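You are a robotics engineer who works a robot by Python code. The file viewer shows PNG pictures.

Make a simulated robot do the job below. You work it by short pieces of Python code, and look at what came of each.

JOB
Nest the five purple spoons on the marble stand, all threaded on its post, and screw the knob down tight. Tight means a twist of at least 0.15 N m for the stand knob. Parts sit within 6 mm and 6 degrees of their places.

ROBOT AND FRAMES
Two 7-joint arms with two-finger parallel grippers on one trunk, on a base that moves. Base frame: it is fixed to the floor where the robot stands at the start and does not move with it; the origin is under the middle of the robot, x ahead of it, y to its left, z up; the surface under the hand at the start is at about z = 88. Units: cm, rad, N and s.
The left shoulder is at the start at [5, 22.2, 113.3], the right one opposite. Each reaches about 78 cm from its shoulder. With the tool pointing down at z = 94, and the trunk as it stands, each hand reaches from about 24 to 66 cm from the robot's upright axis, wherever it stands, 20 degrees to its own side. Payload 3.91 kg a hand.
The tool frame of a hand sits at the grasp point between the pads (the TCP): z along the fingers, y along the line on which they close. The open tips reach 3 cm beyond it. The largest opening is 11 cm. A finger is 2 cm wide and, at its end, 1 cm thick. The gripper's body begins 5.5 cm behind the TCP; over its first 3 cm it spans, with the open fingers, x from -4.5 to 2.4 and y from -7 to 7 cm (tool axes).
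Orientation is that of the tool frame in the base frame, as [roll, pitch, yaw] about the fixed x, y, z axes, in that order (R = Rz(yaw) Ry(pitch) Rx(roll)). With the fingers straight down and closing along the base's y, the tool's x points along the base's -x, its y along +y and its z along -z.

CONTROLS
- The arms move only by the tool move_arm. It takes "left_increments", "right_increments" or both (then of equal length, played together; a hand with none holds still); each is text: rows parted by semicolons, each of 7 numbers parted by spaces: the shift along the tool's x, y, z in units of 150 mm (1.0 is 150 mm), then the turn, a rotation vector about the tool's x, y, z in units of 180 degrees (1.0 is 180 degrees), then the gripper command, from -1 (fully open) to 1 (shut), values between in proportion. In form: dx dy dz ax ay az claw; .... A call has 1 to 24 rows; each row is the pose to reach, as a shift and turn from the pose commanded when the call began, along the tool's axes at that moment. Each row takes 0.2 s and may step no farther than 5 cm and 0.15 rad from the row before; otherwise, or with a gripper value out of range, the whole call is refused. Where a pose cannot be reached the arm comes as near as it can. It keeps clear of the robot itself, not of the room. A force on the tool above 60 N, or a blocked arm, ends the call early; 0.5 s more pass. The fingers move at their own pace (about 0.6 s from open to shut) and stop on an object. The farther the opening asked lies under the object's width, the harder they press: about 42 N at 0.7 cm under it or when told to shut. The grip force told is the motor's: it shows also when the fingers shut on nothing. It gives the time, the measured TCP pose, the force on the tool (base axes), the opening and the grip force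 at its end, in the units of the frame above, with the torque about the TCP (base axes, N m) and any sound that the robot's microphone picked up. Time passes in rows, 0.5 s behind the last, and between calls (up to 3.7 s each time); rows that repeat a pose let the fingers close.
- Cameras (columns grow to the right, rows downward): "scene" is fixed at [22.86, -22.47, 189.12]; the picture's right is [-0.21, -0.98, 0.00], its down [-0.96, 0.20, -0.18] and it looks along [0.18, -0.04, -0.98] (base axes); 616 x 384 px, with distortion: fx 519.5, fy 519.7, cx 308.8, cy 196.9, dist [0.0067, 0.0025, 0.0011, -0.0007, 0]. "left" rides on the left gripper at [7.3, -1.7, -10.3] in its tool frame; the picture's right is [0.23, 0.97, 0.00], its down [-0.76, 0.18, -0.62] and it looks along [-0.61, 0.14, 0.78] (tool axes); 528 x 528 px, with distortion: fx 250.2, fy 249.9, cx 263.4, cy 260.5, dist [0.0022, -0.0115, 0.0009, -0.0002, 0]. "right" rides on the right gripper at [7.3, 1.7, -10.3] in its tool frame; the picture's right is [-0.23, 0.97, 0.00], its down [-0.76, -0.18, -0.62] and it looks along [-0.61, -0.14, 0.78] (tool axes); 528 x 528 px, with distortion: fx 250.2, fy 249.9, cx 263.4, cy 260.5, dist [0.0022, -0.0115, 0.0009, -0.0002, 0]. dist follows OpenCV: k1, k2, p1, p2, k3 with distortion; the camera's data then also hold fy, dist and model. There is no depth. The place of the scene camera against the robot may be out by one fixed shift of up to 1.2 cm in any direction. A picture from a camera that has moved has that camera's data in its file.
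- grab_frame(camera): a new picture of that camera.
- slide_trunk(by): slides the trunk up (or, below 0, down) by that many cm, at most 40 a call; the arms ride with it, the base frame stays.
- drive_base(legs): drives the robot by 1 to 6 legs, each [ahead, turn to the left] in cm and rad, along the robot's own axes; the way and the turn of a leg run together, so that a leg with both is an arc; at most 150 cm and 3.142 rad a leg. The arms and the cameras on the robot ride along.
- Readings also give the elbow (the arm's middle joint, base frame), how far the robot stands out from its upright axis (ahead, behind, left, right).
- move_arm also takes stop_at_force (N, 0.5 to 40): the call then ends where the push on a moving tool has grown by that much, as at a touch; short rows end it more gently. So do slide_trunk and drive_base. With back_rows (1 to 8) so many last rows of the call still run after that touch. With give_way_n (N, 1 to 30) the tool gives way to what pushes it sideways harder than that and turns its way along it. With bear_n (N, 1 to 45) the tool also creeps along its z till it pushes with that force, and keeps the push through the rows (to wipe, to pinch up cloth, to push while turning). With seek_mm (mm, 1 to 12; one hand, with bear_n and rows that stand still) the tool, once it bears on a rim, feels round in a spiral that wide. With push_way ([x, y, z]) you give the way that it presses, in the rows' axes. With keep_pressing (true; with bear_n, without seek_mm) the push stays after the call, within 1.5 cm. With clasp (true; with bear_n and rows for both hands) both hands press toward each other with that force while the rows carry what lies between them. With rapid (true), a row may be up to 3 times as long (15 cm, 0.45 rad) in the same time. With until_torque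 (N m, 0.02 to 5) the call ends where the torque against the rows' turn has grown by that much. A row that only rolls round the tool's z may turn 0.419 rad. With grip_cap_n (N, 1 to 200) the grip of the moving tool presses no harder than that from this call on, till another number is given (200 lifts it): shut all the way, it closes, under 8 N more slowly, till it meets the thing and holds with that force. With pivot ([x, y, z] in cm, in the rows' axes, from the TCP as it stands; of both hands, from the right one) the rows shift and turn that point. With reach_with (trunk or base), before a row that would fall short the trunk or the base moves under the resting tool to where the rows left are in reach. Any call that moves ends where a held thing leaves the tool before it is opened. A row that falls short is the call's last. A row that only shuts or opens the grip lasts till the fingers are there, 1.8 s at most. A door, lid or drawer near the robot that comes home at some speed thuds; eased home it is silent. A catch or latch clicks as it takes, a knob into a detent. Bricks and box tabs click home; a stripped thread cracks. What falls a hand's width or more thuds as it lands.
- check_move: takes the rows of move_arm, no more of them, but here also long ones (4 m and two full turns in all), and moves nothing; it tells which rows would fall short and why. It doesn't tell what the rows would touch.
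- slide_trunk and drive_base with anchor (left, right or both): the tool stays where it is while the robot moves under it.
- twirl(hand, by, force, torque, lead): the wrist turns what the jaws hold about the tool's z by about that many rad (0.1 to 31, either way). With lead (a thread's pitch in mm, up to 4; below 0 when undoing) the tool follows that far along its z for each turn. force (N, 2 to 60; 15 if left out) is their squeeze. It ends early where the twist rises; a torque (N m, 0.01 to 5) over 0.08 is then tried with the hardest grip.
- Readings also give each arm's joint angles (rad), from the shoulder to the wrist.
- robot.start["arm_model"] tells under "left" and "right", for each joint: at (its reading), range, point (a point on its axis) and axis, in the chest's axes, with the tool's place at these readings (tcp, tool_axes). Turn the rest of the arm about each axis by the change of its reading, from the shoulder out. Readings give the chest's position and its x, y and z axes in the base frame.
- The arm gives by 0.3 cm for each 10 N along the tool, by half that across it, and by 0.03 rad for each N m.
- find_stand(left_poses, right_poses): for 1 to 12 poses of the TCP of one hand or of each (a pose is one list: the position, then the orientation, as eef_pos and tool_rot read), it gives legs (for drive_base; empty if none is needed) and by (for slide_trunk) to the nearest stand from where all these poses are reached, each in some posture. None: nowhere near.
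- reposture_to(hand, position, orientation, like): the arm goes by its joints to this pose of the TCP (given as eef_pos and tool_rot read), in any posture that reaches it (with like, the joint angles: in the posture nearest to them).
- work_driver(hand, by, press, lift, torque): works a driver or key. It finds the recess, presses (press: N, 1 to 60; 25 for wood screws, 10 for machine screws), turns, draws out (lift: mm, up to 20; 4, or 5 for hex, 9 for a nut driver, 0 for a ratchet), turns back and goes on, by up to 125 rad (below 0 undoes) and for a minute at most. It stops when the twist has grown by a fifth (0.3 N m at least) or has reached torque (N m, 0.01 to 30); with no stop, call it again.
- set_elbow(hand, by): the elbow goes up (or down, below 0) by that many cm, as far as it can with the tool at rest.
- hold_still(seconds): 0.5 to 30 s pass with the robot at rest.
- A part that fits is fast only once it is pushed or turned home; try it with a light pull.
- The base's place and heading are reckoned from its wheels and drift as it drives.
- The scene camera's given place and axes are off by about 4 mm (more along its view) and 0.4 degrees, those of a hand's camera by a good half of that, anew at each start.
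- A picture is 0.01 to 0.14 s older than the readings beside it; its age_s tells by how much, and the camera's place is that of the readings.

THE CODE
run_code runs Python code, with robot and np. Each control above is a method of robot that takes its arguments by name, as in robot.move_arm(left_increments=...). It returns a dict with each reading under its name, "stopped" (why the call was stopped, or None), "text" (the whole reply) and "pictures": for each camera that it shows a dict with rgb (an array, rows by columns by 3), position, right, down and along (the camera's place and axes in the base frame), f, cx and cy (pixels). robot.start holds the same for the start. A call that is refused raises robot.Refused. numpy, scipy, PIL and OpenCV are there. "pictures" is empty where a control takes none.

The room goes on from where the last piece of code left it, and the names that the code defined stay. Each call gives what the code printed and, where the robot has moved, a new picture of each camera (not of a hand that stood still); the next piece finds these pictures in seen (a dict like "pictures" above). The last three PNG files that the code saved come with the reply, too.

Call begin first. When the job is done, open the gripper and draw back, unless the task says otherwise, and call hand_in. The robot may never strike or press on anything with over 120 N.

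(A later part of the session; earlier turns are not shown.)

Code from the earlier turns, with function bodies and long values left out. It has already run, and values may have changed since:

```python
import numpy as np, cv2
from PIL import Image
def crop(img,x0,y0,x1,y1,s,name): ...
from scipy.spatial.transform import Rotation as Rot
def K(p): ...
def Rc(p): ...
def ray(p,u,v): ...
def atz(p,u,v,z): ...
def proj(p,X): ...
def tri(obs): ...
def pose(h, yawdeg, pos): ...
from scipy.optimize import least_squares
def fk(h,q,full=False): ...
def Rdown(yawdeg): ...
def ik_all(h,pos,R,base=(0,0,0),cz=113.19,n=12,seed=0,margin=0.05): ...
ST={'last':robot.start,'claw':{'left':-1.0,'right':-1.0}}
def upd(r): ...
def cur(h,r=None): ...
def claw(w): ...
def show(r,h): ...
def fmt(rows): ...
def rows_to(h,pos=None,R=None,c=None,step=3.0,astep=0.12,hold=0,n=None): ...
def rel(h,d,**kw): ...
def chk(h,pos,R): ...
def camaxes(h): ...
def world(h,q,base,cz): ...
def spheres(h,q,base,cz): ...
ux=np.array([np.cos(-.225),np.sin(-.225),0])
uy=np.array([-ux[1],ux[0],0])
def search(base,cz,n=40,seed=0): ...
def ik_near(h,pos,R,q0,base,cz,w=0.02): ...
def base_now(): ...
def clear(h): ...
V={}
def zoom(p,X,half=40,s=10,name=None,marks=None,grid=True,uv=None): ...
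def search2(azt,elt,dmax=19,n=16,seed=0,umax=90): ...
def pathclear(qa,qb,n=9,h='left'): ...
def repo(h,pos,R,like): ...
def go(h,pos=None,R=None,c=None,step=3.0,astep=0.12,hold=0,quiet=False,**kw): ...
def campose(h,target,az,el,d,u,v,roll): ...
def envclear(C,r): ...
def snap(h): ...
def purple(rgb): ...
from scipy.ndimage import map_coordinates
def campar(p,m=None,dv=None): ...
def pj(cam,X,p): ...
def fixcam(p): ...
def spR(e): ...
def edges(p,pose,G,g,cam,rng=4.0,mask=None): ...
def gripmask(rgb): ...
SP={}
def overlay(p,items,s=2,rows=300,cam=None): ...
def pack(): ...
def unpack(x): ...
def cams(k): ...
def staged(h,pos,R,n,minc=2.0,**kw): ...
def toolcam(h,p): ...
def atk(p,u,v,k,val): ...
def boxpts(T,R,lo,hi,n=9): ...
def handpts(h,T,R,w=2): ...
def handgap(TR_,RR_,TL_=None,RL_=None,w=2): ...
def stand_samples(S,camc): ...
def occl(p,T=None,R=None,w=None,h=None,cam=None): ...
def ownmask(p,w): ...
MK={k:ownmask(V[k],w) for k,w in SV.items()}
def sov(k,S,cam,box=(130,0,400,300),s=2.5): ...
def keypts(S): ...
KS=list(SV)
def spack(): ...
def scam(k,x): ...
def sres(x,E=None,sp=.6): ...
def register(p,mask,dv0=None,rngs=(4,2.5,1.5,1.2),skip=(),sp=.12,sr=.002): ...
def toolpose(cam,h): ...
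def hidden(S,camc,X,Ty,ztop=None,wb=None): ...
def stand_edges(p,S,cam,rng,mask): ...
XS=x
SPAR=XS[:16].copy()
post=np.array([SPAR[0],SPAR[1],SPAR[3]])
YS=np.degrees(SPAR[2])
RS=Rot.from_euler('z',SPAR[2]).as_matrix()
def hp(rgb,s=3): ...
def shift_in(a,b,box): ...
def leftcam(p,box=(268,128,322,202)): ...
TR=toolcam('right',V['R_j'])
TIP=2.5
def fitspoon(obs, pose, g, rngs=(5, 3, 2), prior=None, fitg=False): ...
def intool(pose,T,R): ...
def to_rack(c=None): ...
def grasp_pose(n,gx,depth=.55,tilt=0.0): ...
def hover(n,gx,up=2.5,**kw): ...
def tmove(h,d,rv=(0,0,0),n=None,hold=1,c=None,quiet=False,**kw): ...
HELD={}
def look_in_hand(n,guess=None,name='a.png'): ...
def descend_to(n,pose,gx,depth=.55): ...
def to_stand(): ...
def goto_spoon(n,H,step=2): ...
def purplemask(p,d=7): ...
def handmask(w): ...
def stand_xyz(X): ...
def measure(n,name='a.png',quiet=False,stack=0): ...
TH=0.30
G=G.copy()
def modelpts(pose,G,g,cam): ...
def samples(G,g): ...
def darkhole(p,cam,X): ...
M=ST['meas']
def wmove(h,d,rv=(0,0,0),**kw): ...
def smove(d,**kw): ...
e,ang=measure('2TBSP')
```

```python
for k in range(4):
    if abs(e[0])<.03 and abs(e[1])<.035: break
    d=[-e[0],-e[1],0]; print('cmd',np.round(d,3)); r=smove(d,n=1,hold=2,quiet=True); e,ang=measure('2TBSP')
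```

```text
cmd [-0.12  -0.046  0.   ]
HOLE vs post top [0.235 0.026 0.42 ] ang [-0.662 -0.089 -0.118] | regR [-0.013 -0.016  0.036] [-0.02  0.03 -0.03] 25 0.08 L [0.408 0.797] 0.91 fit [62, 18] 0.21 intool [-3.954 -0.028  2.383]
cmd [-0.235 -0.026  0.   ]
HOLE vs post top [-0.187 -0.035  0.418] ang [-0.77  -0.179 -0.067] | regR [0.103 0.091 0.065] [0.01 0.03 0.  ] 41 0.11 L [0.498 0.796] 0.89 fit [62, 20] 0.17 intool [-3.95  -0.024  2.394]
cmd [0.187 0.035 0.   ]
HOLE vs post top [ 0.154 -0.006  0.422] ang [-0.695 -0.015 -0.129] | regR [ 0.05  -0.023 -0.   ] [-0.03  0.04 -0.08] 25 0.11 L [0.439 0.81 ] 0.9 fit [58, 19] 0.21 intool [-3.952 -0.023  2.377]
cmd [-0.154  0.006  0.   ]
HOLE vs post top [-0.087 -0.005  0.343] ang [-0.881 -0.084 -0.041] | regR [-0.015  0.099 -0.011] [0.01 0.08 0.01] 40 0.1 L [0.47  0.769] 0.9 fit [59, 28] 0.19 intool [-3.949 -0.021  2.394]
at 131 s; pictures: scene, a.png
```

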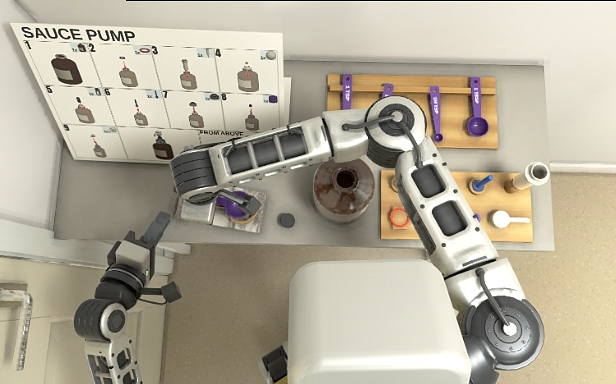

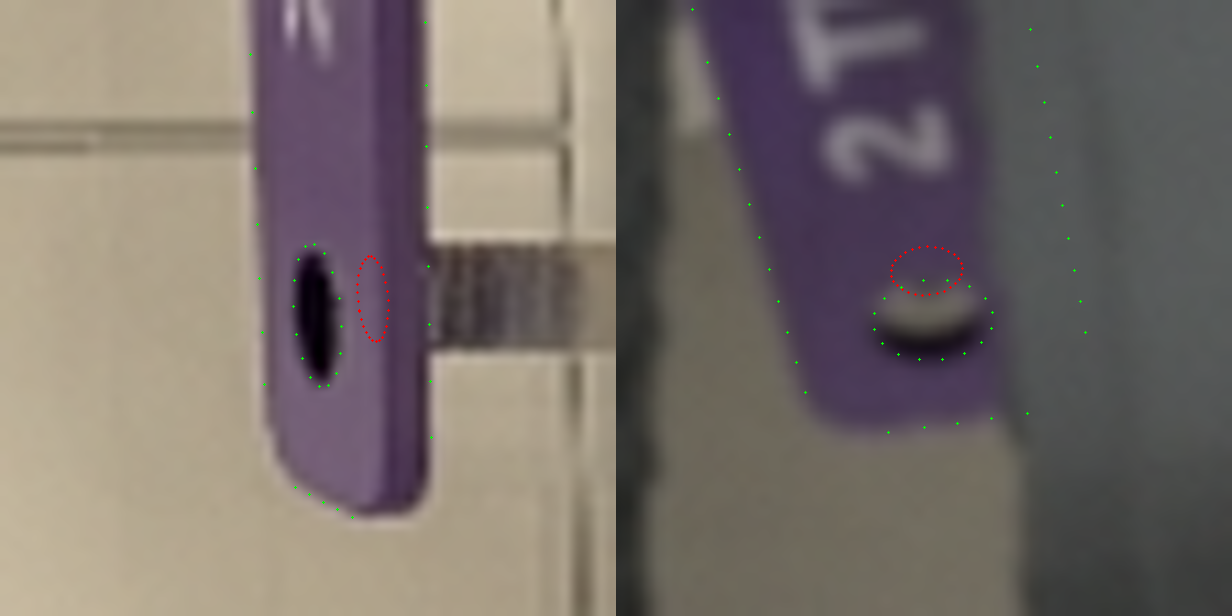

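```python
def quick(n):
    pL=snap('left'); cL,d,cc=leftcam(pL); M=ST['meas']; uv,_=darkhole(pL,cL,M['pose'][:3]); return uv
r=smove([0,0,.12],n=1,hold=2,quiet=True); e,ang=measure('2TBSP',None); print(r['right_joint angles'],r['chest position'])
for d in ([0,0,0],[0,0,0],[.03,0,0],[.03,0,0],[.03,0,0],[-.03,0,0],[-.03,0,0]):
    r=smove(d,n=1,hold=2,quiet=True); print('cmd',d,r['right_joint angles'],r['chest position'],r['right_wrist_force']); e,ang=measure('2TBSP',None)
```

```text
HOLE vs post top [-0.104  0.111  0.455] ang [-0.672 -0.144 -0.162] | regR [ 0.056  0.167 -0.038] [0.01 0.02 0.01] 40 0.05 L [0.417 0.751] 0.92 fit [62, 24] 0.19 intool [-3.95  -0.036  2.409]
[1.436, 0.22, -1.546, 1.51, 1.396, -1.459, 0.433] [1.35, -24.12, 120.74]
cmd [0, 0, 0] [1.436, 0.22, -1.546, 1.51, 1.396, -1.459, 0.433] [1.35, -24.12, 120.74] [-0.7, -0.2, 0.0]
HOLE vs post top [-0.101  0.097  0.448] ang [-0.753 -0.094 -0.085] | regR [ 0.056  0.167 -0.038] [0.   0.03 0.01] 39 0.08 L [0.409 0.775] 0.92 fit [69, 24] 0.21 intool [-3.948 -0.026  2.404]
cmd [0, 0, 0] [1.436, 0.22, -1.546, 1.51, 1.396, -1.459, 0.433] [1.35, -24.12, 120.74] [-0.2, -0.6, 0.0]
HOLE vs post top [-0.01   0.097  0.452] ang [-0.577 -0.062 -0.122] | regR [ 0.011  0.082 -0.038] [-0.    0.02  0.01] 29 0.07 L [0.409 0.762] 0.92 fit [64, 21] 0.23 intool [-3.954 -0.032  2.401]
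cmd [0.03, 0, 0] [1.436, 0.22, -1.546, 1.51, 1.396, -1.459, 0.433] [1.35, -24.12, 120.74] [-0.3, 0.4, 0.0]
HOLE vs post top [-0.102  0.094  0.448] ang [-0.831 -0.087 -0.099] | regR [ 0.046  0.171 -0.037] [-0.    0.01 -0.01] 40 0.09 L [0.422 0.782] 0.92 fit [61, 23] 0.21 intool [-3.949 -0.031  2.406]
cmd [0.03, 0, 0] [1.436, 0.22, -1.546, 1.51, 1.396, -1.459, 0.433] [1.35, -24.12, 120.74] [-1.6, 0.2, -0.7]
HOLE vs post top [-0.01   0.079  0.459] ang [-0.634  0.011  0.005] | regR [ 0.013  0.081 -0.047] [0.   0.03 0.  ] 29 0.09 L [0.416 0.754] 0.92 fit [66, 25] 0.24 intool [-3.955 -0.013  2.395]
cmd [0.03, 0, 0] [1.436, 0.223, -1.546, 1.515, 1.395, -1.459, 0.435] [1.35, -24.12, 120.74] [-0.2, -0.2, -0.3]
HOLE vs post top [-0.018  0.102  0.45 ] ang [-0.596 -0.196 -0.075] | regR [0.014 0.142 0.011] [ 0.02  0.04 -0.  ] 41 0.07 L [0.385 0.758] 0.92 fit [64, 24] 0.23 intool [-3.953 -0.03   2.397]
cmd [-0.03, 0, 0] [1.436, 0.223, -1.546, 1.515, 1.396, -1.459, 0.435] [1.35, -24.12, 120.74] [-0.1, -0.3, -0.2]
HOLE vs post top [-0.017  0.111  0.438] ang [-0.625 -0.238 -0.117] | regR [0.006 0.142 0.006] [0.02 0.03 0.  ] 41 0.1 L [0.389 0.793] 0.92 fit [62, 23] 0.23 intool [-3.953 -0.035  2.402]
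cmd [-0.03, 0, 0] [1.436, 0.223, -1.546, 1.515, 1.396, -1.459, 0.435] [1.35, -24.12, 120.74] [0.1, 0.1, -0.4]
HOLE vs post top [-0.016  0.104  0.442] ang [-0.669 -0.262 -0.08 ] | regR [0.016 0.148 0.011] [0.03 0.03 0.  ] 41 0.08 L [0.411 0.79 ] 0.92 fit [66, 23] 0.23 intool [-3.95  -0.029  2.4  ]
at 136 s; pictures: scene
```

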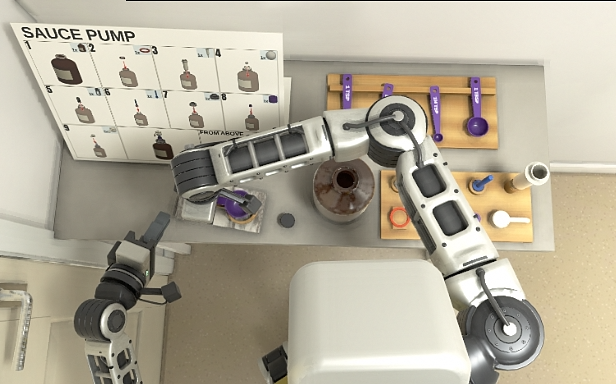

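```python
def bp(cam,p,uv,plane):
    n=cv2.undistortPoints(np.array(uv,float).reshape(-1,1,2),K(p),np.array(p['dist'],float))[:,0]; d=np.c_[n,np.ones(len(n))]@cam[1].T
    p0,nn=plane; return cam[0]+d*(((p0-cam[0])@nn)/(d@nn))[:,None]
def samp(I,uv): return map_coordinates(I,[uv[:,1],uv[:,0]],order=1,mode='nearest')
cM=scam('R_m',XS); pM=V['R_m']; HM=hp(pM['rgb'],4); gy,gx=np.gradient(HM); gm=np.hypot(gx,gy)
ms=np.zeros((528,528),np.uint8); cv2.fillPoly(ms,[np.array([[3,40],[50,28],[60,70],[175,225],[150,290],[100,318],[3,235]])],1)
vv,uu=np.nonzero((ms>0)&(gm>.025)); k=np.random.default_rng(0).permutation(len(uu))[:2500]; UVs=np.c_[uu[k],vv[k]].astype(float)
def plane_of(x): 
    nn=np.array([-np.sin(x[1])*np.cos(x[2]),-np.sin(x[1])*np.sin(x[2]),np.cos(x[1])]); return np.array([51.,-16.,x[0]]),nn
others=[('R_n',),('R_l',),('R_j',),('R_k',)]
def pres(x,sg):
    X=bp(cM,pM,UVs,plane_of(x)); out=[]
    for (k,) in others:
        if ('H',sg) not in V[k]: V[k]['H',sg]=cv2.GaussianBlur(hp(V[k]['rgb'],4+2*sg),(0,0),sg+.01)
        if ('H',sg) not in pM: pM['H',sg]=cv2.GaussianBlur(hp(pM['rgb'],4+2*sg),(0,0),sg+.01)
        uv=pj(SC[k],X,V[k]); ok=(uv>2).all(1)&(uv<525).all(1); ok&=~MK[k][np.clip(uv[:,1],0,527).astype(int),np.clip(uv[:,0],0,527).astype(int)]
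        out.append(np.where(ok,samp(V[k]['H',sg],uv)-samp(pM['H',sg],UVs),0))
    return np.concatenate(out)
SC={k:scam(k,XS) for k in KS}
best=None
for z0 in (90.5,91.5,92.5):
    x=np.array([z0,np.radians(48),-.225])
    for sg in (3,1.5,0): s=least_squares(pres,x,args=(sg,),x_scale=[1,.1,.1],loss='soft_l1',f_scale=.05,diff_step=1e-4); x=s.x
    print(x[0],np.degrees(x[1:]),s.cost)
    if best is None or s.cost<best[0]: best=(s.cost,x)
SHEET=plane_of(best[1])
```

```text
91.89620060433627 [ 60.186 -15.834] 18.120077569484714
91.89620152328636 [ 60.186 -15.834] 18.12007779926062
91.89620183852925 [ 60.186 -15.834] 18.12007778167725
at 136 s; pictures: none, as the robot has not moved
```

```python
def envclear(C,r):
    wall=(np.array([39.5,23.5,0])-C)@uy-r
    back=(np.array([69.6,-30.5,0])-C)@ux-r
    dn=(C-SHEET[0])@SHEET[1]; t=(C-np.array([46.9,-22.2,0]))@uy; up=np.maximum(C[:,2]-dn*SHEET[1][2]-114,0)
    sheet=np.sqrt(np.maximum(dn,0)**2+np.maximum(-t,0)**2+up**2)-r
    onT=(C-np.array([43,23.7,0]))@ux>-r; tab=np.where(onT,C[:,2]-89.5-r,99)
    bot=np.hypot(np.maximum(np.linalg.norm(C[:,:2]-[40.3,-32.3],axis=1)-5.7,0),np.maximum(C[:,2]-103.5,0))-r
    hd=np.linalg.norm(C-np.c_[np.clip(C[:,0],17,32),23+0*C[:,0],102+0*C[:,0]],axis=1)-r-3
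    return dict(wall=wall.min(),back=back.min(),sheet=sheet.min(),tab=tab.min(),bot=bot.min(),hd=hd.min())
def hp2(rgb,sg): 
    g=np.log(rgb.astype(np.float32).mean(2)+10); return cv2.GaussianBlur(g,(0,0),.8+sg)-cv2.GaussianBlur(g,(0,0),2.5+2*sg)
vv,uu=np.nonzero(~MK['R_m']); UVa=np.c_[uu,vv].astype(float); UVa=UVa[(UVa[:,1]<300)&(UVa[:,1]>4)&(UVa[:,0]>120)&(UVa[:,0]<340)]
Xa=bp(cM,pM,UVa,(np.array([0,0,SPAR[6]]),np.array([0,0,1.]))); Ya=(Xa-post)@RS
k=(Ya[:,0]>-3.1)&(Ya[:,0]<13.6)&(abs(Ya[:,1])<4.12); f=pM['rgb'].astype(int); wood=cv2.dilate(((f[...,0]-f[...,2])>45).astype(np.uint8),np.ones((13,13)))>0
k&=~wood[UVa[:,1].astype(int),UVa[:,0].astype(int)]&(np.hypot(Ya[:,0]-9.7,Ya[:,1])>3.7)&~((abs(Ya[:,1])<1.4)&(Ya[:,0]<8))
REF_UV=np.r_[UVa[k],UVs]; REF_X=np.r_[Xa[k],bp(cM,pM,UVs,SHEET)]; REF_W=np.r_[np.ones(k.sum()),.35*np.ones(len(UVs))]; print(k.sum(),len(UVs))
REF_I={sg:samp(hp2(pM['rgb'],sg),REF_UV) for sg in (1.5,0)}
def regphoto(p,mask,sp=.15,sr=.003):
    dv=np.zeros(6); mask=cv2.dilate(mask.astype(np.uint8),np.ones((5,5)))>0
    for sg in (1.5,0):
        I=hp2(p['rgb'],sg); uv=pj(campar(p,dv=dv),REF_X,p); ok=(uv>5).all(1)&(uv<522).all(1); ok[ok]&=~mask[uv[ok,1].astype(int),uv[ok,0].astype(int)]
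        X,I0,W=REF_X[ok],REF_I[sg][ok],REF_W[ok]; sc=np.r_[[sp]*3,[sr]*3]
        def res(z): return np.r_[W*(samp(I,pj(campar(p,dv=(z-1)*sc),X,p))-I0)/.02,3*(z-1)]
        s=least_squares(res,dv/sc+1,loss='soft_l1',diff_step=.02,max_nfev=15); dv=(s.x-1)*sc
    return campar(p,dv=dv),dv,int(ok.sum()),float(np.median(abs(s.fun))*.02)
def measure(n,name='a.png',pics=None):
    pR,pL=pics or (snap('right'),snap('left')); w=ST['last']['right_grip_width']; g=SP[n]['g']
    cR,dv,ne,md=regphoto(pR,ownmask(pR,w)|purplemask(pR)); T,R=toolpose(cR,'right')
    cL,d,cc=leftcam(pL); mL=ownmask(pL,.4)|occl(pL,T,R,w,cam=cL)
    t,Rr=HELD[n]; guess=np.r_[T+R@t,Rot.from_matrix(R@Rr).as_euler('xyz')]
    pose,k,m2=fitspoon([(pR,cR,handmask(w)),(pL,cL,mL)],guess,g,rngs=(3,2,1.5),prior=np.r_[[.15]*3,[.03]*3])
    HELD[n]=(R.T@(pose[:3]-T),R.T@spR(pose[3:])); e=stand_xyz(pose[:3]); ang=np.degrees(Rot.from_matrix(RS.T@spR(pose[3:])).as_rotvec())
    uvd,_=darkhole(pL,cL,pose[:3]); eL=stand_xyz(bp(cL,pL,[uvd],(pose[:3],RS[:,1]))[0])
    print('HOLE',e,'left-only',eL[[0,2]],'ang',ang.round(1),'| regR',dv[:3].round(2),np.degrees(dv[3:]).round(2),ne,round(md,4),'L',d.round(2),round(cc,2),'fit',k,m2)
    if name:
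        ims=[]
        for p,c in((pL,cL),(pR,cR)):
            u,v=pj(c,pose[:3],p)[0]; x0,y0=int(u)-28,int(v)-28; s=11
            if p is pL: x0+=8
            im=cv2.resize(p['rgb'][y0:y0+56,x0:x0+56],None,fx=s,fy=s,interpolation=cv2.INTER_CUBIC); a=np.linspace(0,6.28,30)
            for X,col in((modelpts(pose,G,g,c)[0],(0,255,0)),(post+np.c_[.22*np.cos(a),.22*np.sin(a),0*a],(255,0,0))):
                for a_,b_ in pj(c,X,p): cv2.circle(im,(int((a_-x0+.5)*s),int((b_-y0+.5)*s)),1,col,-1)
            ims.append(im)
        Image.fromarray(np.hstack(ims)).save(name)
    ST['meas']=dict(pR=pR,pL=pL,cR=cR,cL=cL,pose=pose,T=T,R=R,e=e,ang=ang,eL=eL); return np.array([eL[0],e[1],e[2]]),ang
for k in range(4): e,ang=measure('2TBSP')
print(clear('right'))
```

```text
9517 2500
HOLE [0.005 0.106 0.44 ] left-only [-0.012  0.449] ang [-0.7 -0.2 -0.1] | regR [-0.02  0.11 -0.03] [-0.13 -0.03  0.04] 7208 0.0043 L [0.39 0.79] 0.92 fit [63, 26] 0.2
HOLE [0.005 0.108 0.443] left-only [-0.013  0.45 ] ang [-0.7 -0.1 -0.2] | regR [-0.02  0.11 -0.03] [-0.13 -0.03  0.04] 7202 0.0043 L [0.4  0.77] 0.92 fit [64, 24] 0.19
HOLE [0.004 0.114 0.439] left-only [-0.013  0.447] ang [-0.7 -0.1 -0.2] | regR [-0.02  0.11 -0.03] [-0.13 -0.03  0.04] 7208 0.0043 L [0.39 0.78] 0.92 fit [60, 23] 0.18
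HOLE [0.004 0.106 0.445] left-only [-0.012  0.452] ang [-0.8 -0.1 -0.1] | regR [-0.02  0.11 -0.03] [-0.13 -0.03  0.04] 7205 0.0043 L [0.42 0.78] 0.92 fit [65, 25] 0.2
{'wall': 25.0, 'back': 18.3, 'sheet': 7.6, 'tab': 4.3, 'bot': 6.9, 'hd': 23.9}
at 136 s; pictures: a.png
```

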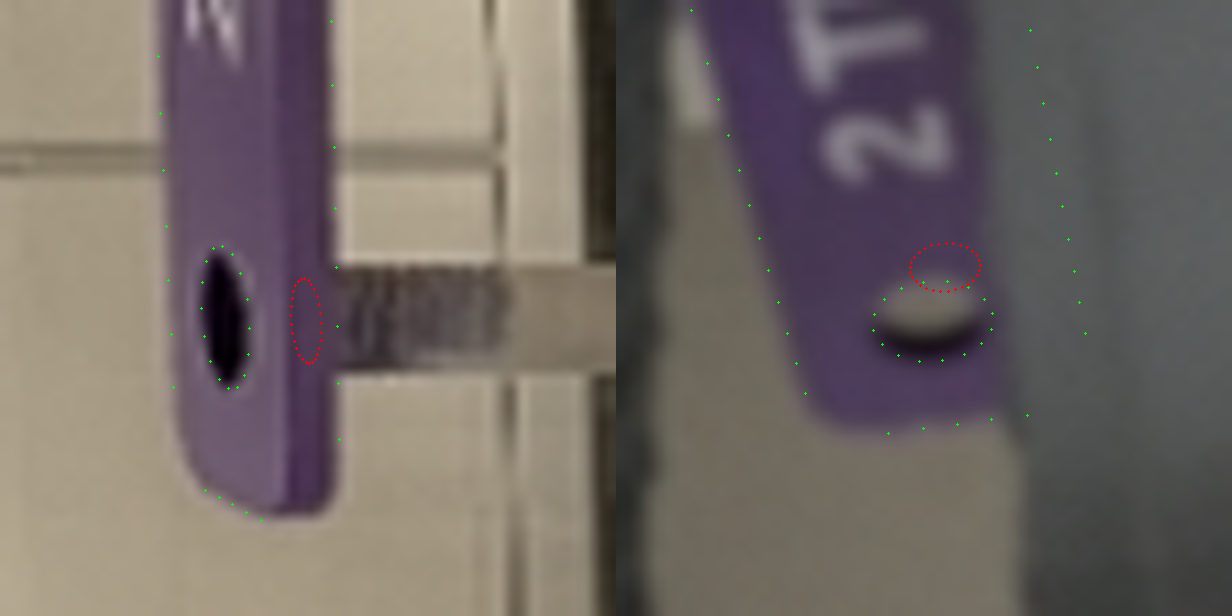

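```python
def align(n,e,zt=None,tol=.045,it=8,gain=.6):
    for k in range(it):
        dz=0 if zt is None else zt-e[2]
        if abs(e[0])<tol and abs(e[1])<tol and abs(dz)<.1: break
        d=[-gain*e[0]*(abs(e[0])>tol*.6),-gain*e[1]*(abs(e[1])>tol*.6),dz*.8*(abs(dz)>=.1)]; r=smove(d,n=1,hold=1,quiet=True); print('cmd',np.round(d,3),r['right_joint angles'],r['right_wrist_force']); e,ang=measure(n)
    return e
e=align('2TBSP',e)
```

```text
cmd [ 0.    -0.063  0.   ] [1.436, 0.218, -1.546, 1.511, 1.395, -1.459, 0.436] [0.5, -0.2, 0.5]
HOLE [-0.085 -0.002  0.451] left-only [-0.087  0.466] ang [-0.8 -0.1 -0.1] | regR [ 0.03  0.15 -0.03] [-0.07 -0.06 -0.09] 6967 0.0045 L [0.43 0.7 ] 0.91 fit [62, 21] 0.2
cmd [0.052 0.    0.   ] [1.436, 0.222, -1.546, 1.517, 1.395, -1.459, 0.438] [0.3, -0.4, -0.1]
HOLE [ 0.021 -0.005  0.454] left-only [0.015 0.461] ang [-0.6  0.  -0.1] | regR [ 0.04  0.08 -0.02] [-0.02 -0.04  0.01] 7195 0.0043 L [0.42 0.8 ] 0.9 fit [61, 25] 0.2
at 137 s; pictures: scene, a.png
```

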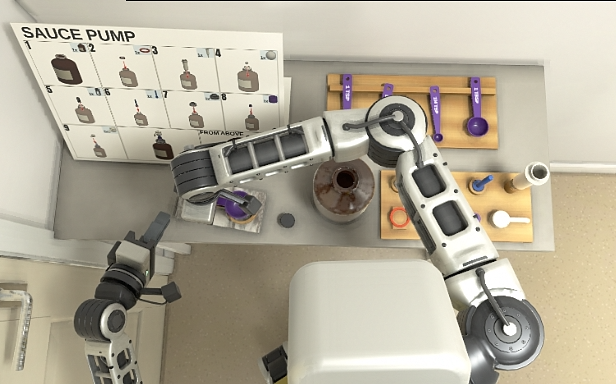

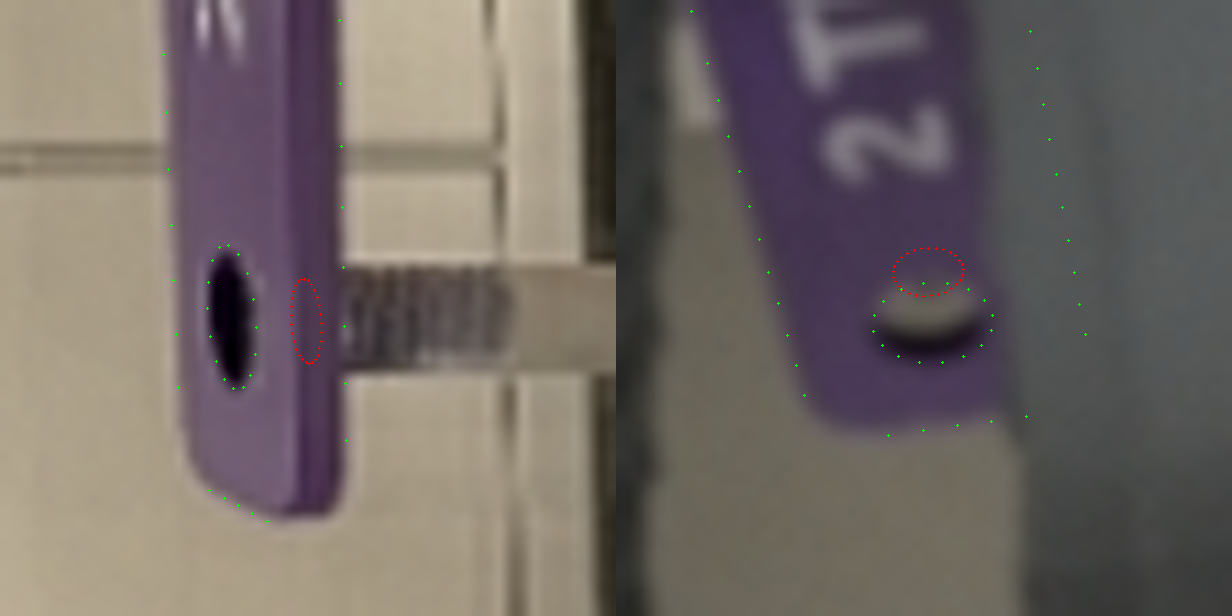

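```python
r=smove([0,0,-.55],n=6,hold=1,stop_at_force=3); e,ang=measure('2TBSP'); print(HELD['2TBSP'][0])
```

```text
right pos [43.72, -7.87, 96.63] rot [-3.14, 0.108, -1.958] F [0.2, -0.2, -0.7] T [-0.04, -0.01, 0.05] w 1.68 gf 24.0 
   q [1.426, 0.22, -1.552, 1.51, 1.386, -1.45, 0.435] elb [42.41, -38.74, 116.51] chest z 120.74 stopped None
HOLE [-0.043  0.027 -0.08 ] left-only [-0.208 -0.053] ang [-1.  -0.1 -0.1] | regR [ 0.02  0.12 -0.02] [-0.04 -0.06 -0.07] 7122 0.0051 L [0.45 0.8 ] 0.88 fit [63, 25] 0.2
[-3.95  -0.031  2.381]
at 139 s; pictures: scene, right, a.png
```

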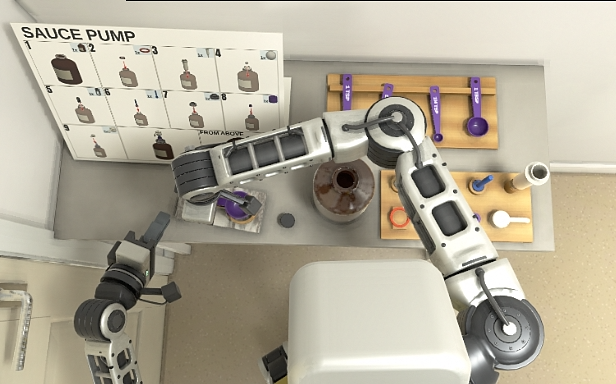

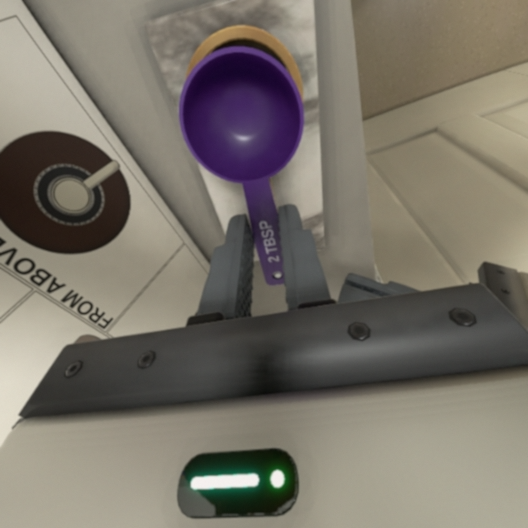

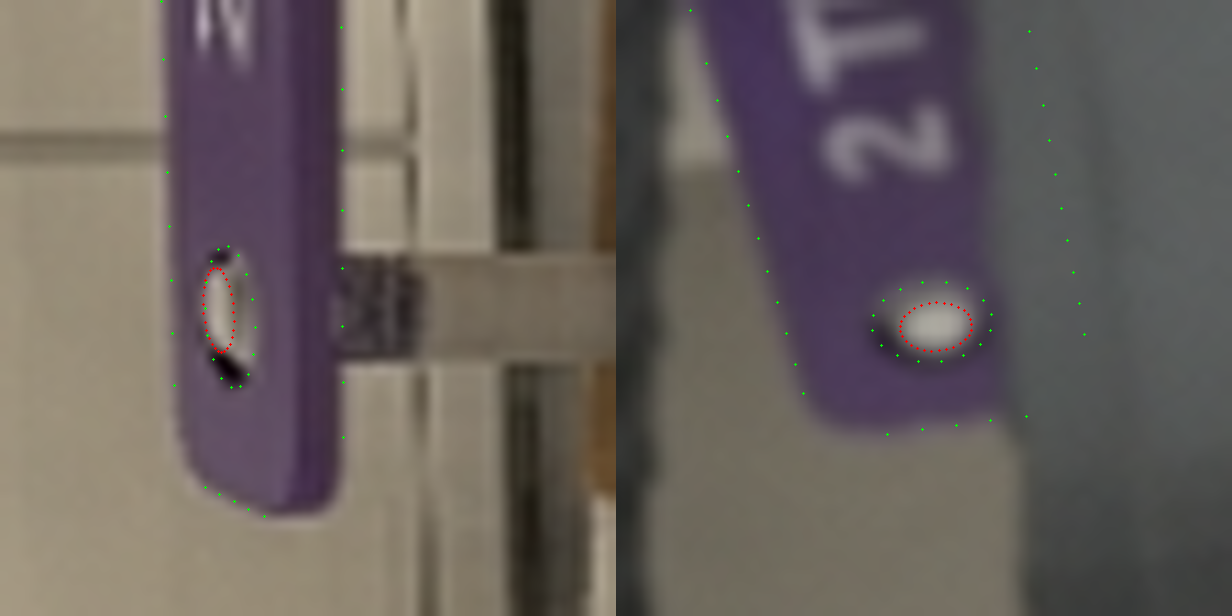

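```python
def slide_down(n,ztarget,stepmax=1.1):
    for k in range(5):
        e=ST['meas']['e']; dz=ztarget-e[2]
        if dz>-.08: break
        dz=max(dz,-stepmax); r=smove([-.4*e[0],-.4*e[1],dz],n=max(2,int(-dz/.12)),hold=1,stop_at_force=3,quiet=True); print('F',r['right_wrist_force'],r['stopped']); measure(n); print('  held',HELD[n][0])
        if r['stopped']: return False
    return True
ok=slide_down('2TBSP',-2.33)
Image.fromarray(ST['meas']['pL']['rgb'][:230,150:350]).resize((800,920),Image.BICUBIC).save('b.png')
```

```text
right pos [43.65, -7.94, 96.1] rot [-3.14, 0.108, -1.96] F [0.2, 0.5, 0.8] T [0.0, -0.02, 0.02] w 0.0 gf 8.2 
   q [1.419, 0.218, -1.555, 1.508, 1.379, -1.445, 0.435] elb [41.89, -38.57, 115.65] chest z 120.74 stopped stopped in row 6 (right hand): the held thing left the tool; the commanded pose is now the measured one
F [0.2, 0.5, 0.8] stopped in row 6 (right hand): the held thing left the tool; the commanded pose is now the measured one
HOLE [-0.025  0.05  -0.88 ] left-only [-0.201 -0.903] ang [-0.5  8.2  1. ] | regR [-0.04  0.1  -0.02] [ 0.04  0.01 -0.06] 8342 0.0051 L [0.31 0.85] 0.93 fit [46, 27] 0.17
  held [-3.906 -0.069  2.725]
at 140 s; pictures: scene, right, a.png, b.png
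```

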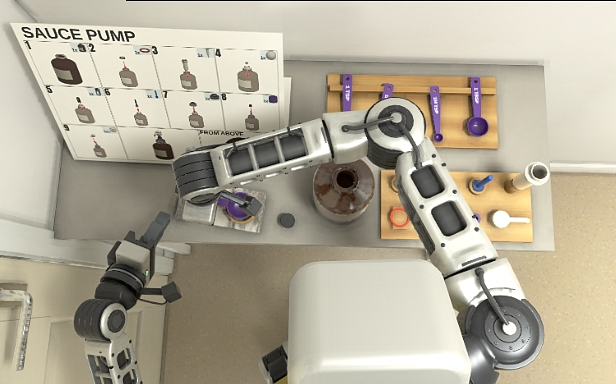

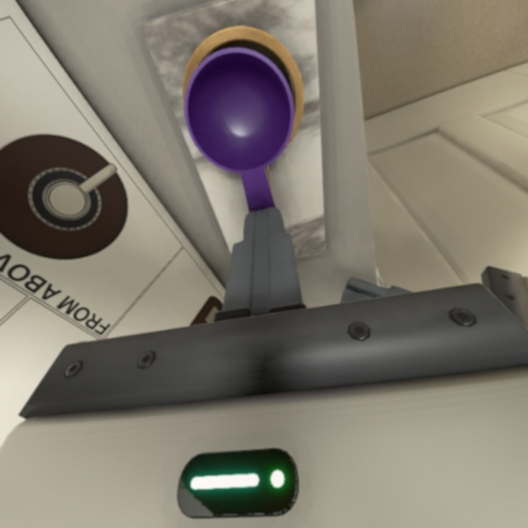

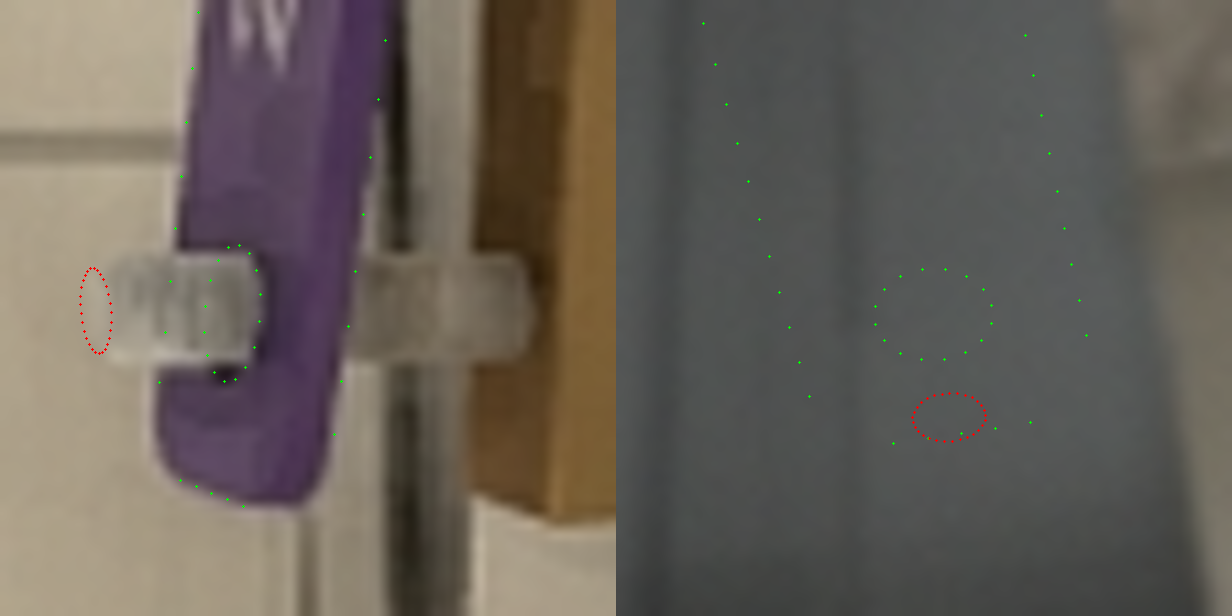

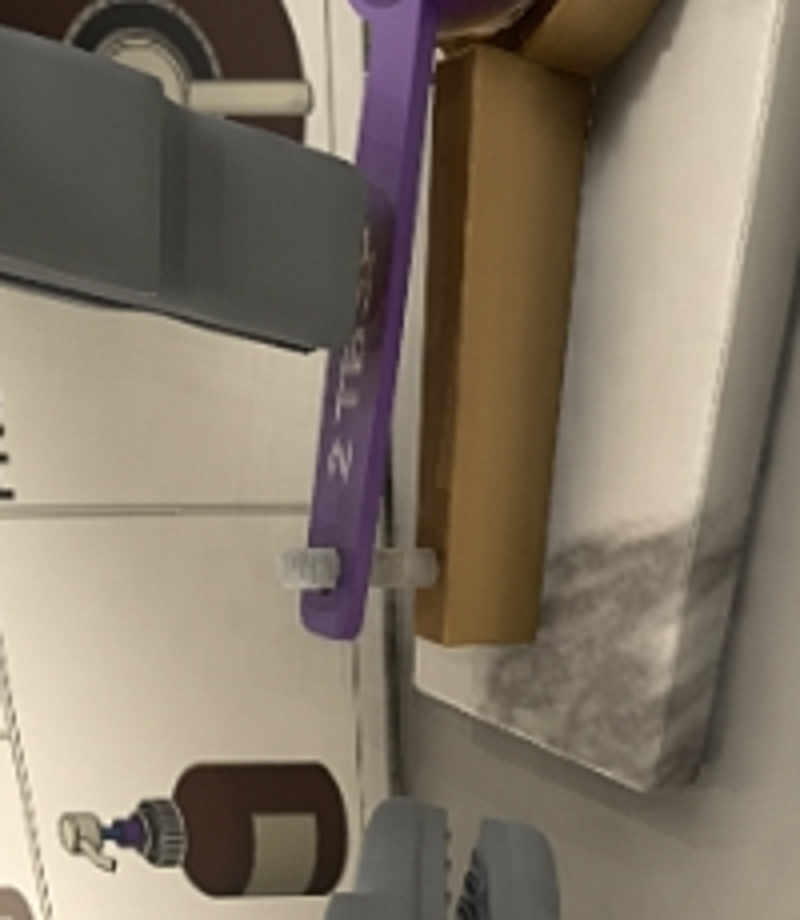

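```python
r=smove([0,0,1.5],n=3,c=claw(3.2),hold=3)
pR=snap('right');pL=snap('left')
def measure_free(n,guess,name='a.png',pics=None,rngs=(5,3,2)):
    pR,pL=pics or (snap('right'),snap('left')); w=ST['last']['right_grip_width']; g=SP[n]['g']
    cR,dv,ne,md=regphoto(pR,ownmask(pR,w)|purplemask(pR)); T,R=toolpose(cR,'right'); cL,d,cc=leftcam(pL); mL=ownmask(pL,.4)|occl(pL,T,R,w,cam=cL)
    pose,k,m2=fitspoon([(pR,cR,ownmask(pR,w)),(pL,cL,mL)],guess,g,rngs=rngs,prior=np.r_[[.3]*3,[.1]*3]); ang=np.degrees(Rot.from_matrix(RS.T@spR(pose[3:])).as_rotvec())
    print('hole',stand_xyz(pose[:3]),'bowl',stand_xyz(pose[:3]+9.5*spR(pose[3:])[:,0]),'ang',ang.round(1),k,m2,'regR',dv[:3].round(2),round(md,4),'L',d.round(2),round(cc,2))
    Image.fromarray(np.hstack([cv2.resize(pL['rgb'][:230,170:330],None,fx=4,fy=4,interpolation=cv2.INTER_CUBIC),cv2.resize(pR['rgb'][:307,160:340],(540,920),interpolation=cv2.INTER_CUBIC)])).save(name); return pose
pose1=measure_free('2TBSP',ST['meas']['pose'])
```

```text
right pos [43.57, -8.02, 97.64] rot [-3.14, 0.108, -1.96] F [-1.3, 0.3, 0.4] T [0.02, 0.0, 0.01] w 3.2 gf 0.0 
   q [1.44, 0.223, -1.536, 1.522, 1.398, -1.473, 0.438] elb [42.08, -38.48, 116.78] chest z 120.74 stopped None
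hole [-0.015 -0.    -0.842] bowl [ 9.377  0.215 -2.252] ang [-0.7  8.5  1.4] [87, 44] 0.17 regR [ 0.01  0.2  -0.1 ] 0.0041 L [0.46 0.84] 0.88
at 142 s; pictures: scene, right, a.png
```

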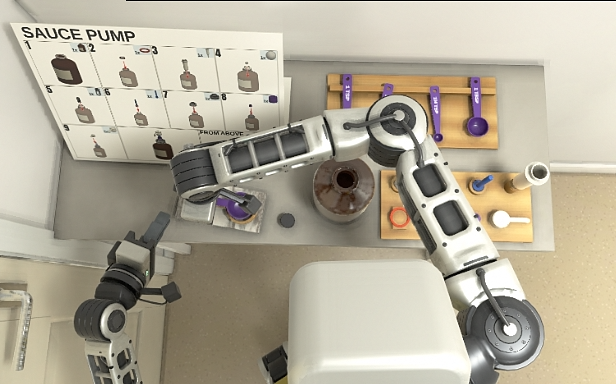

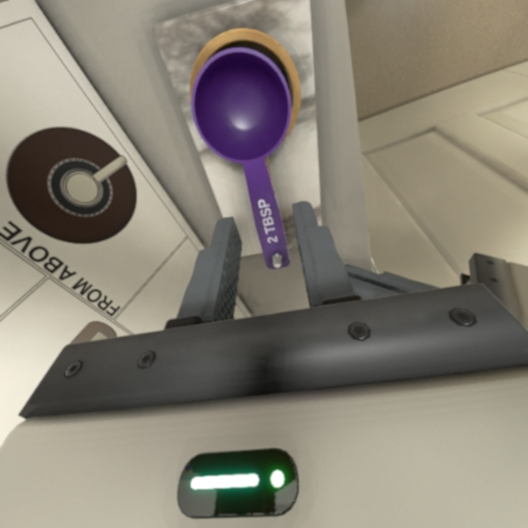

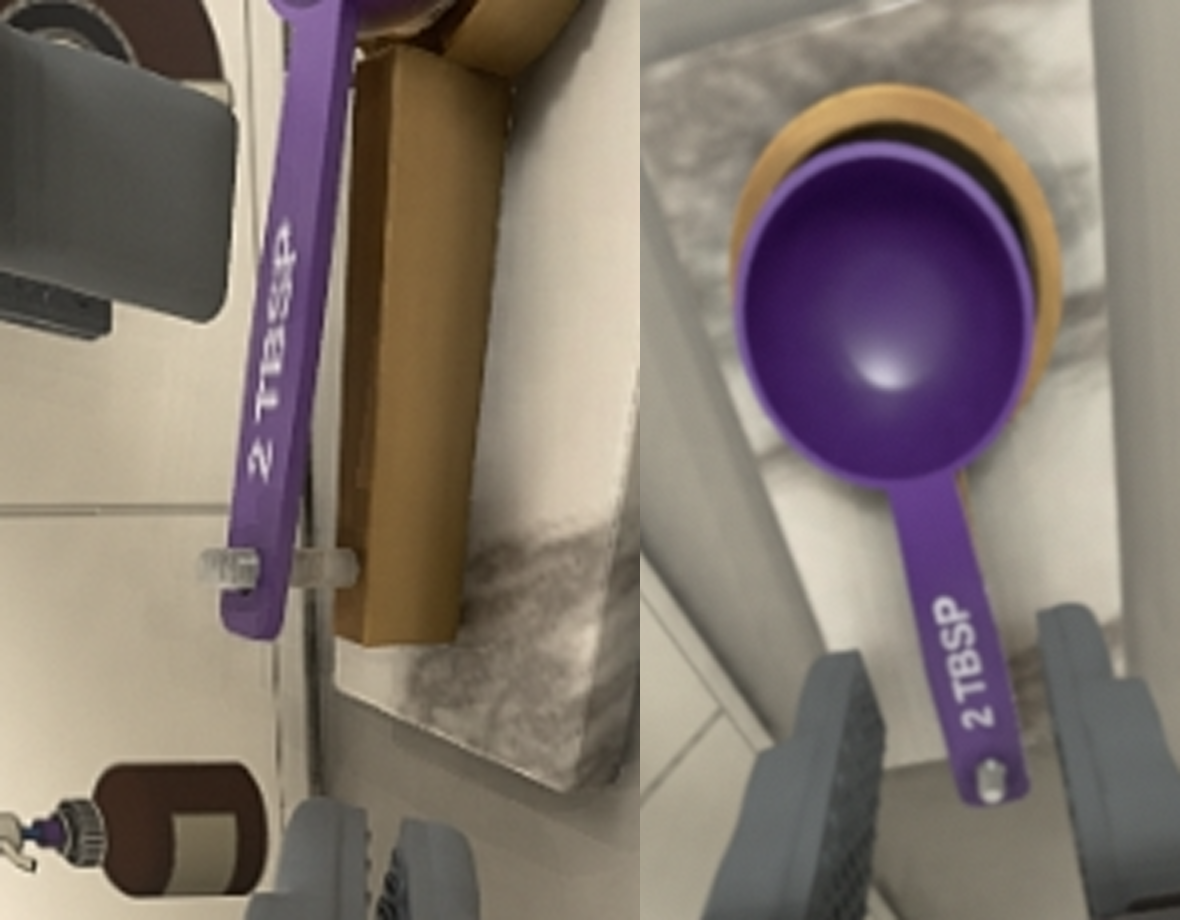

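```python
def stand_pt(x,y,z): return post+RS@np.array([x,y,z])
T=stand_pt(.8,0,TIP+.4); print(handgap(T-[0,0,2.8],Rdown(YS)))
r=go('right',T,Rdown(YS),c=claw(1.1),step=1,hold=3); print(clear('right'))
def where():
    pR=snap('right'); cR,dv,ne,md=regphoto(pR,ownmask(pR,ST['last']['right_grip_width'])|purplemask(pR)); T,R=toolpose(cR,'right'); tip=stand_xyz(T+R@[0,.04,TIP]); print('tip in stand',tip,'dv',dv[:3].round(2),round(md,4)); return tip
tip=where()
pL=snap('left'); crop(pL['rgb'],170,50,330,210,5,'a.png')
```

```text
(np.float64(2.1), array([42.8, -2.6, 94.6]), array([42.7, -0.6, 95.1]))
right pos [45.1, -4.67, 97.56] rot [3.141, 0.003, -1.983] F [0.1, 0.5, 0.5] T [0.0, -0.02, -0.01] w 1.1 gf 0.1 
   q [1.456, 0.037, -1.538, 1.21, 1.456, -1.555, 0.337] elb [41.0, -33.53, 117.19] chest z 120.74 stopped None
{'wall': 20.7, 'back': 20.8, 'sheet': 7.4, 'tab': 4.8, 'bot': 7.4, 'hd': 20.7}
tip in stand [0.747 0.038 0.367] dv [0.12 0.03 0.  ] 0.0059
at 143 s; pictures: scene, right, a.png
```

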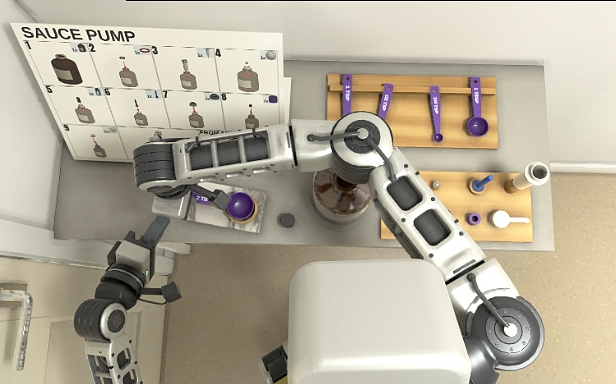

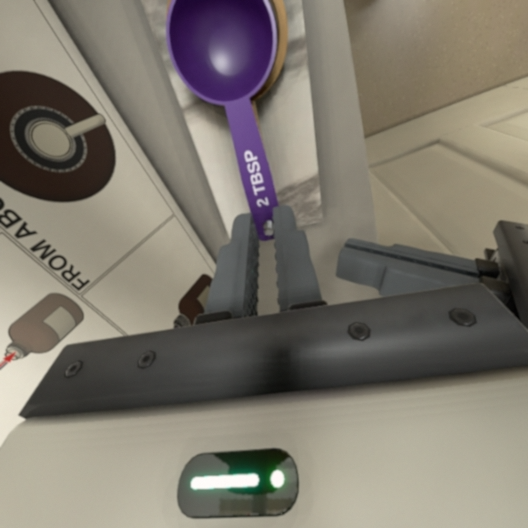

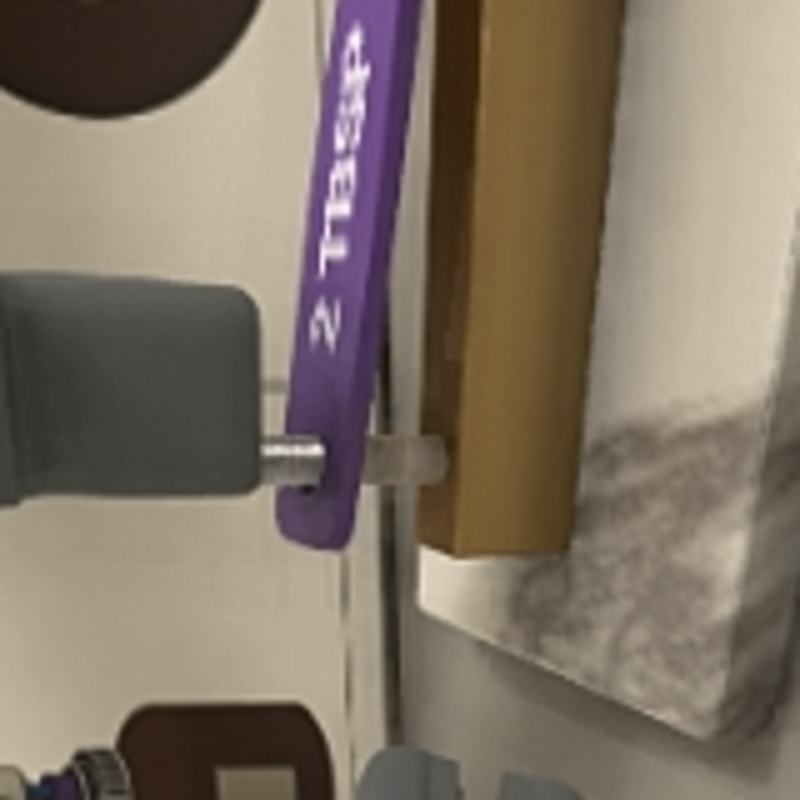

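```python
r=smove([0,0,-1.7],n=12,hold=1,stop_at_force=4); tip=where(); pL=snap('left'); crop(pL['rgb'],170,0,330,210,4,'a.png')
if not r['stopped']:
    r=smove([0,0,-2.5-tip[2]],n=10,hold=1,stop_at_force=4); tip=where(); pL=snap('left'); crop(pL['rgb'],170,0,330,210,4,'b.png')
```

```text
right pos [45.0, -4.66, 96.4] rot [3.141, 0.004, -1.983] F [-0.4, 0.4, 1.5] T [0.0, 0.01, -0.01] w 1.1 gf 0.0 
   q [1.433, 0.033, -1.546, 1.197, 1.436, -1.536, 0.33] elb [40.65, -33.39, 116.46] chest z 120.73 stopped stopped in row 12 (right hand): the force on the tool changed by as much as was asked; the commanded pose now lies on the row's line, as far along as the tool got
tip in stand [ 0.689  0.05  -0.947] dv [-0.01  0.    0.03] 0.0068
at 146 s; pictures: scene, right, a.png
```

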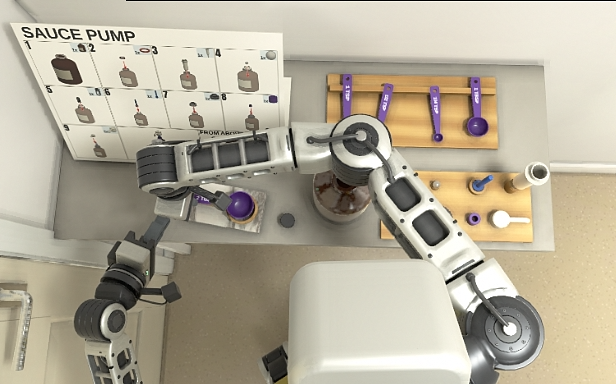

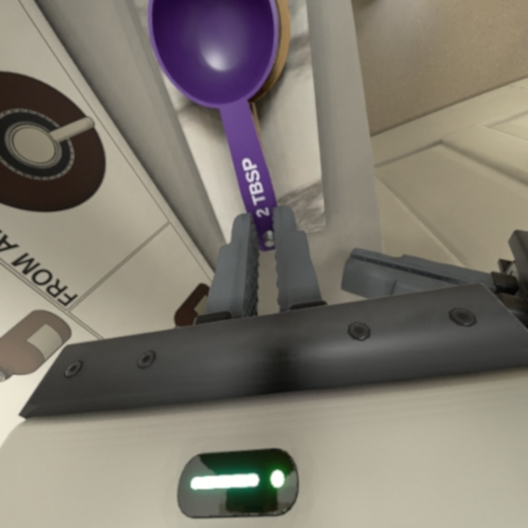

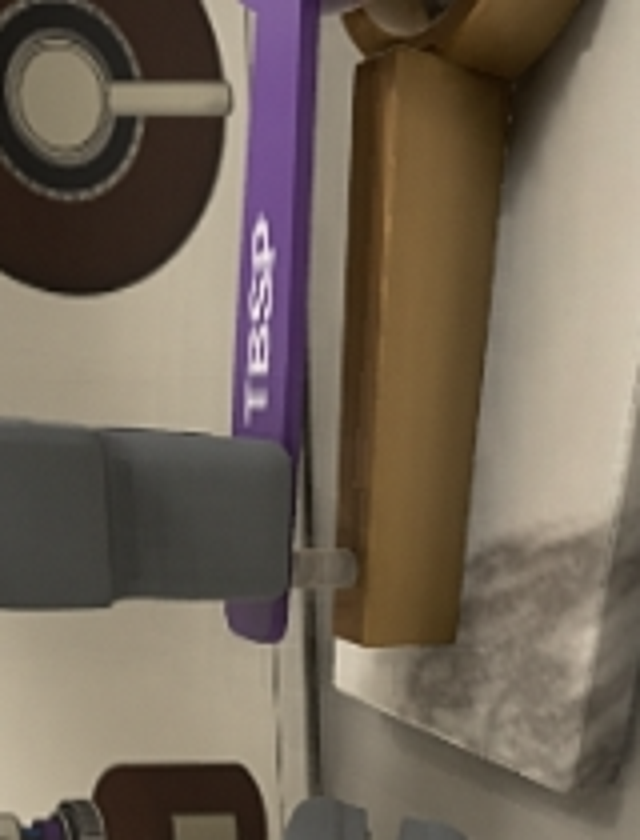

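```python
g0=np.r_[stand_pt(0,0,-.92),Rot.from_matrix(RS@Rot.from_euler('y',np.radians(1.5)).as_matrix()).as_euler('xyz')]
pose1=measure_free('2TBSP',g0)
_=zoom(V['L_d'],None,22,20,'b.png',uv=(240,160))
_=zoom(V['L_t'],None,22,20,'c.png',uv=(238,141))
```

```text
hole [-0.124  0.038 -0.941] bowl [ 9.362  0.207 -1.424] ang [-0.5  2.9  1. ] [43, 20] 0.2 regR [-0.02  0.01  0.02] 0.0068 L [0.25 0.92] 0.94
zoom b.png x0,y0,s 218 138 20
zoom c.png x0,y0,s 216 119 20
at 146 s; pictures: a.png, b.png, c.png
```

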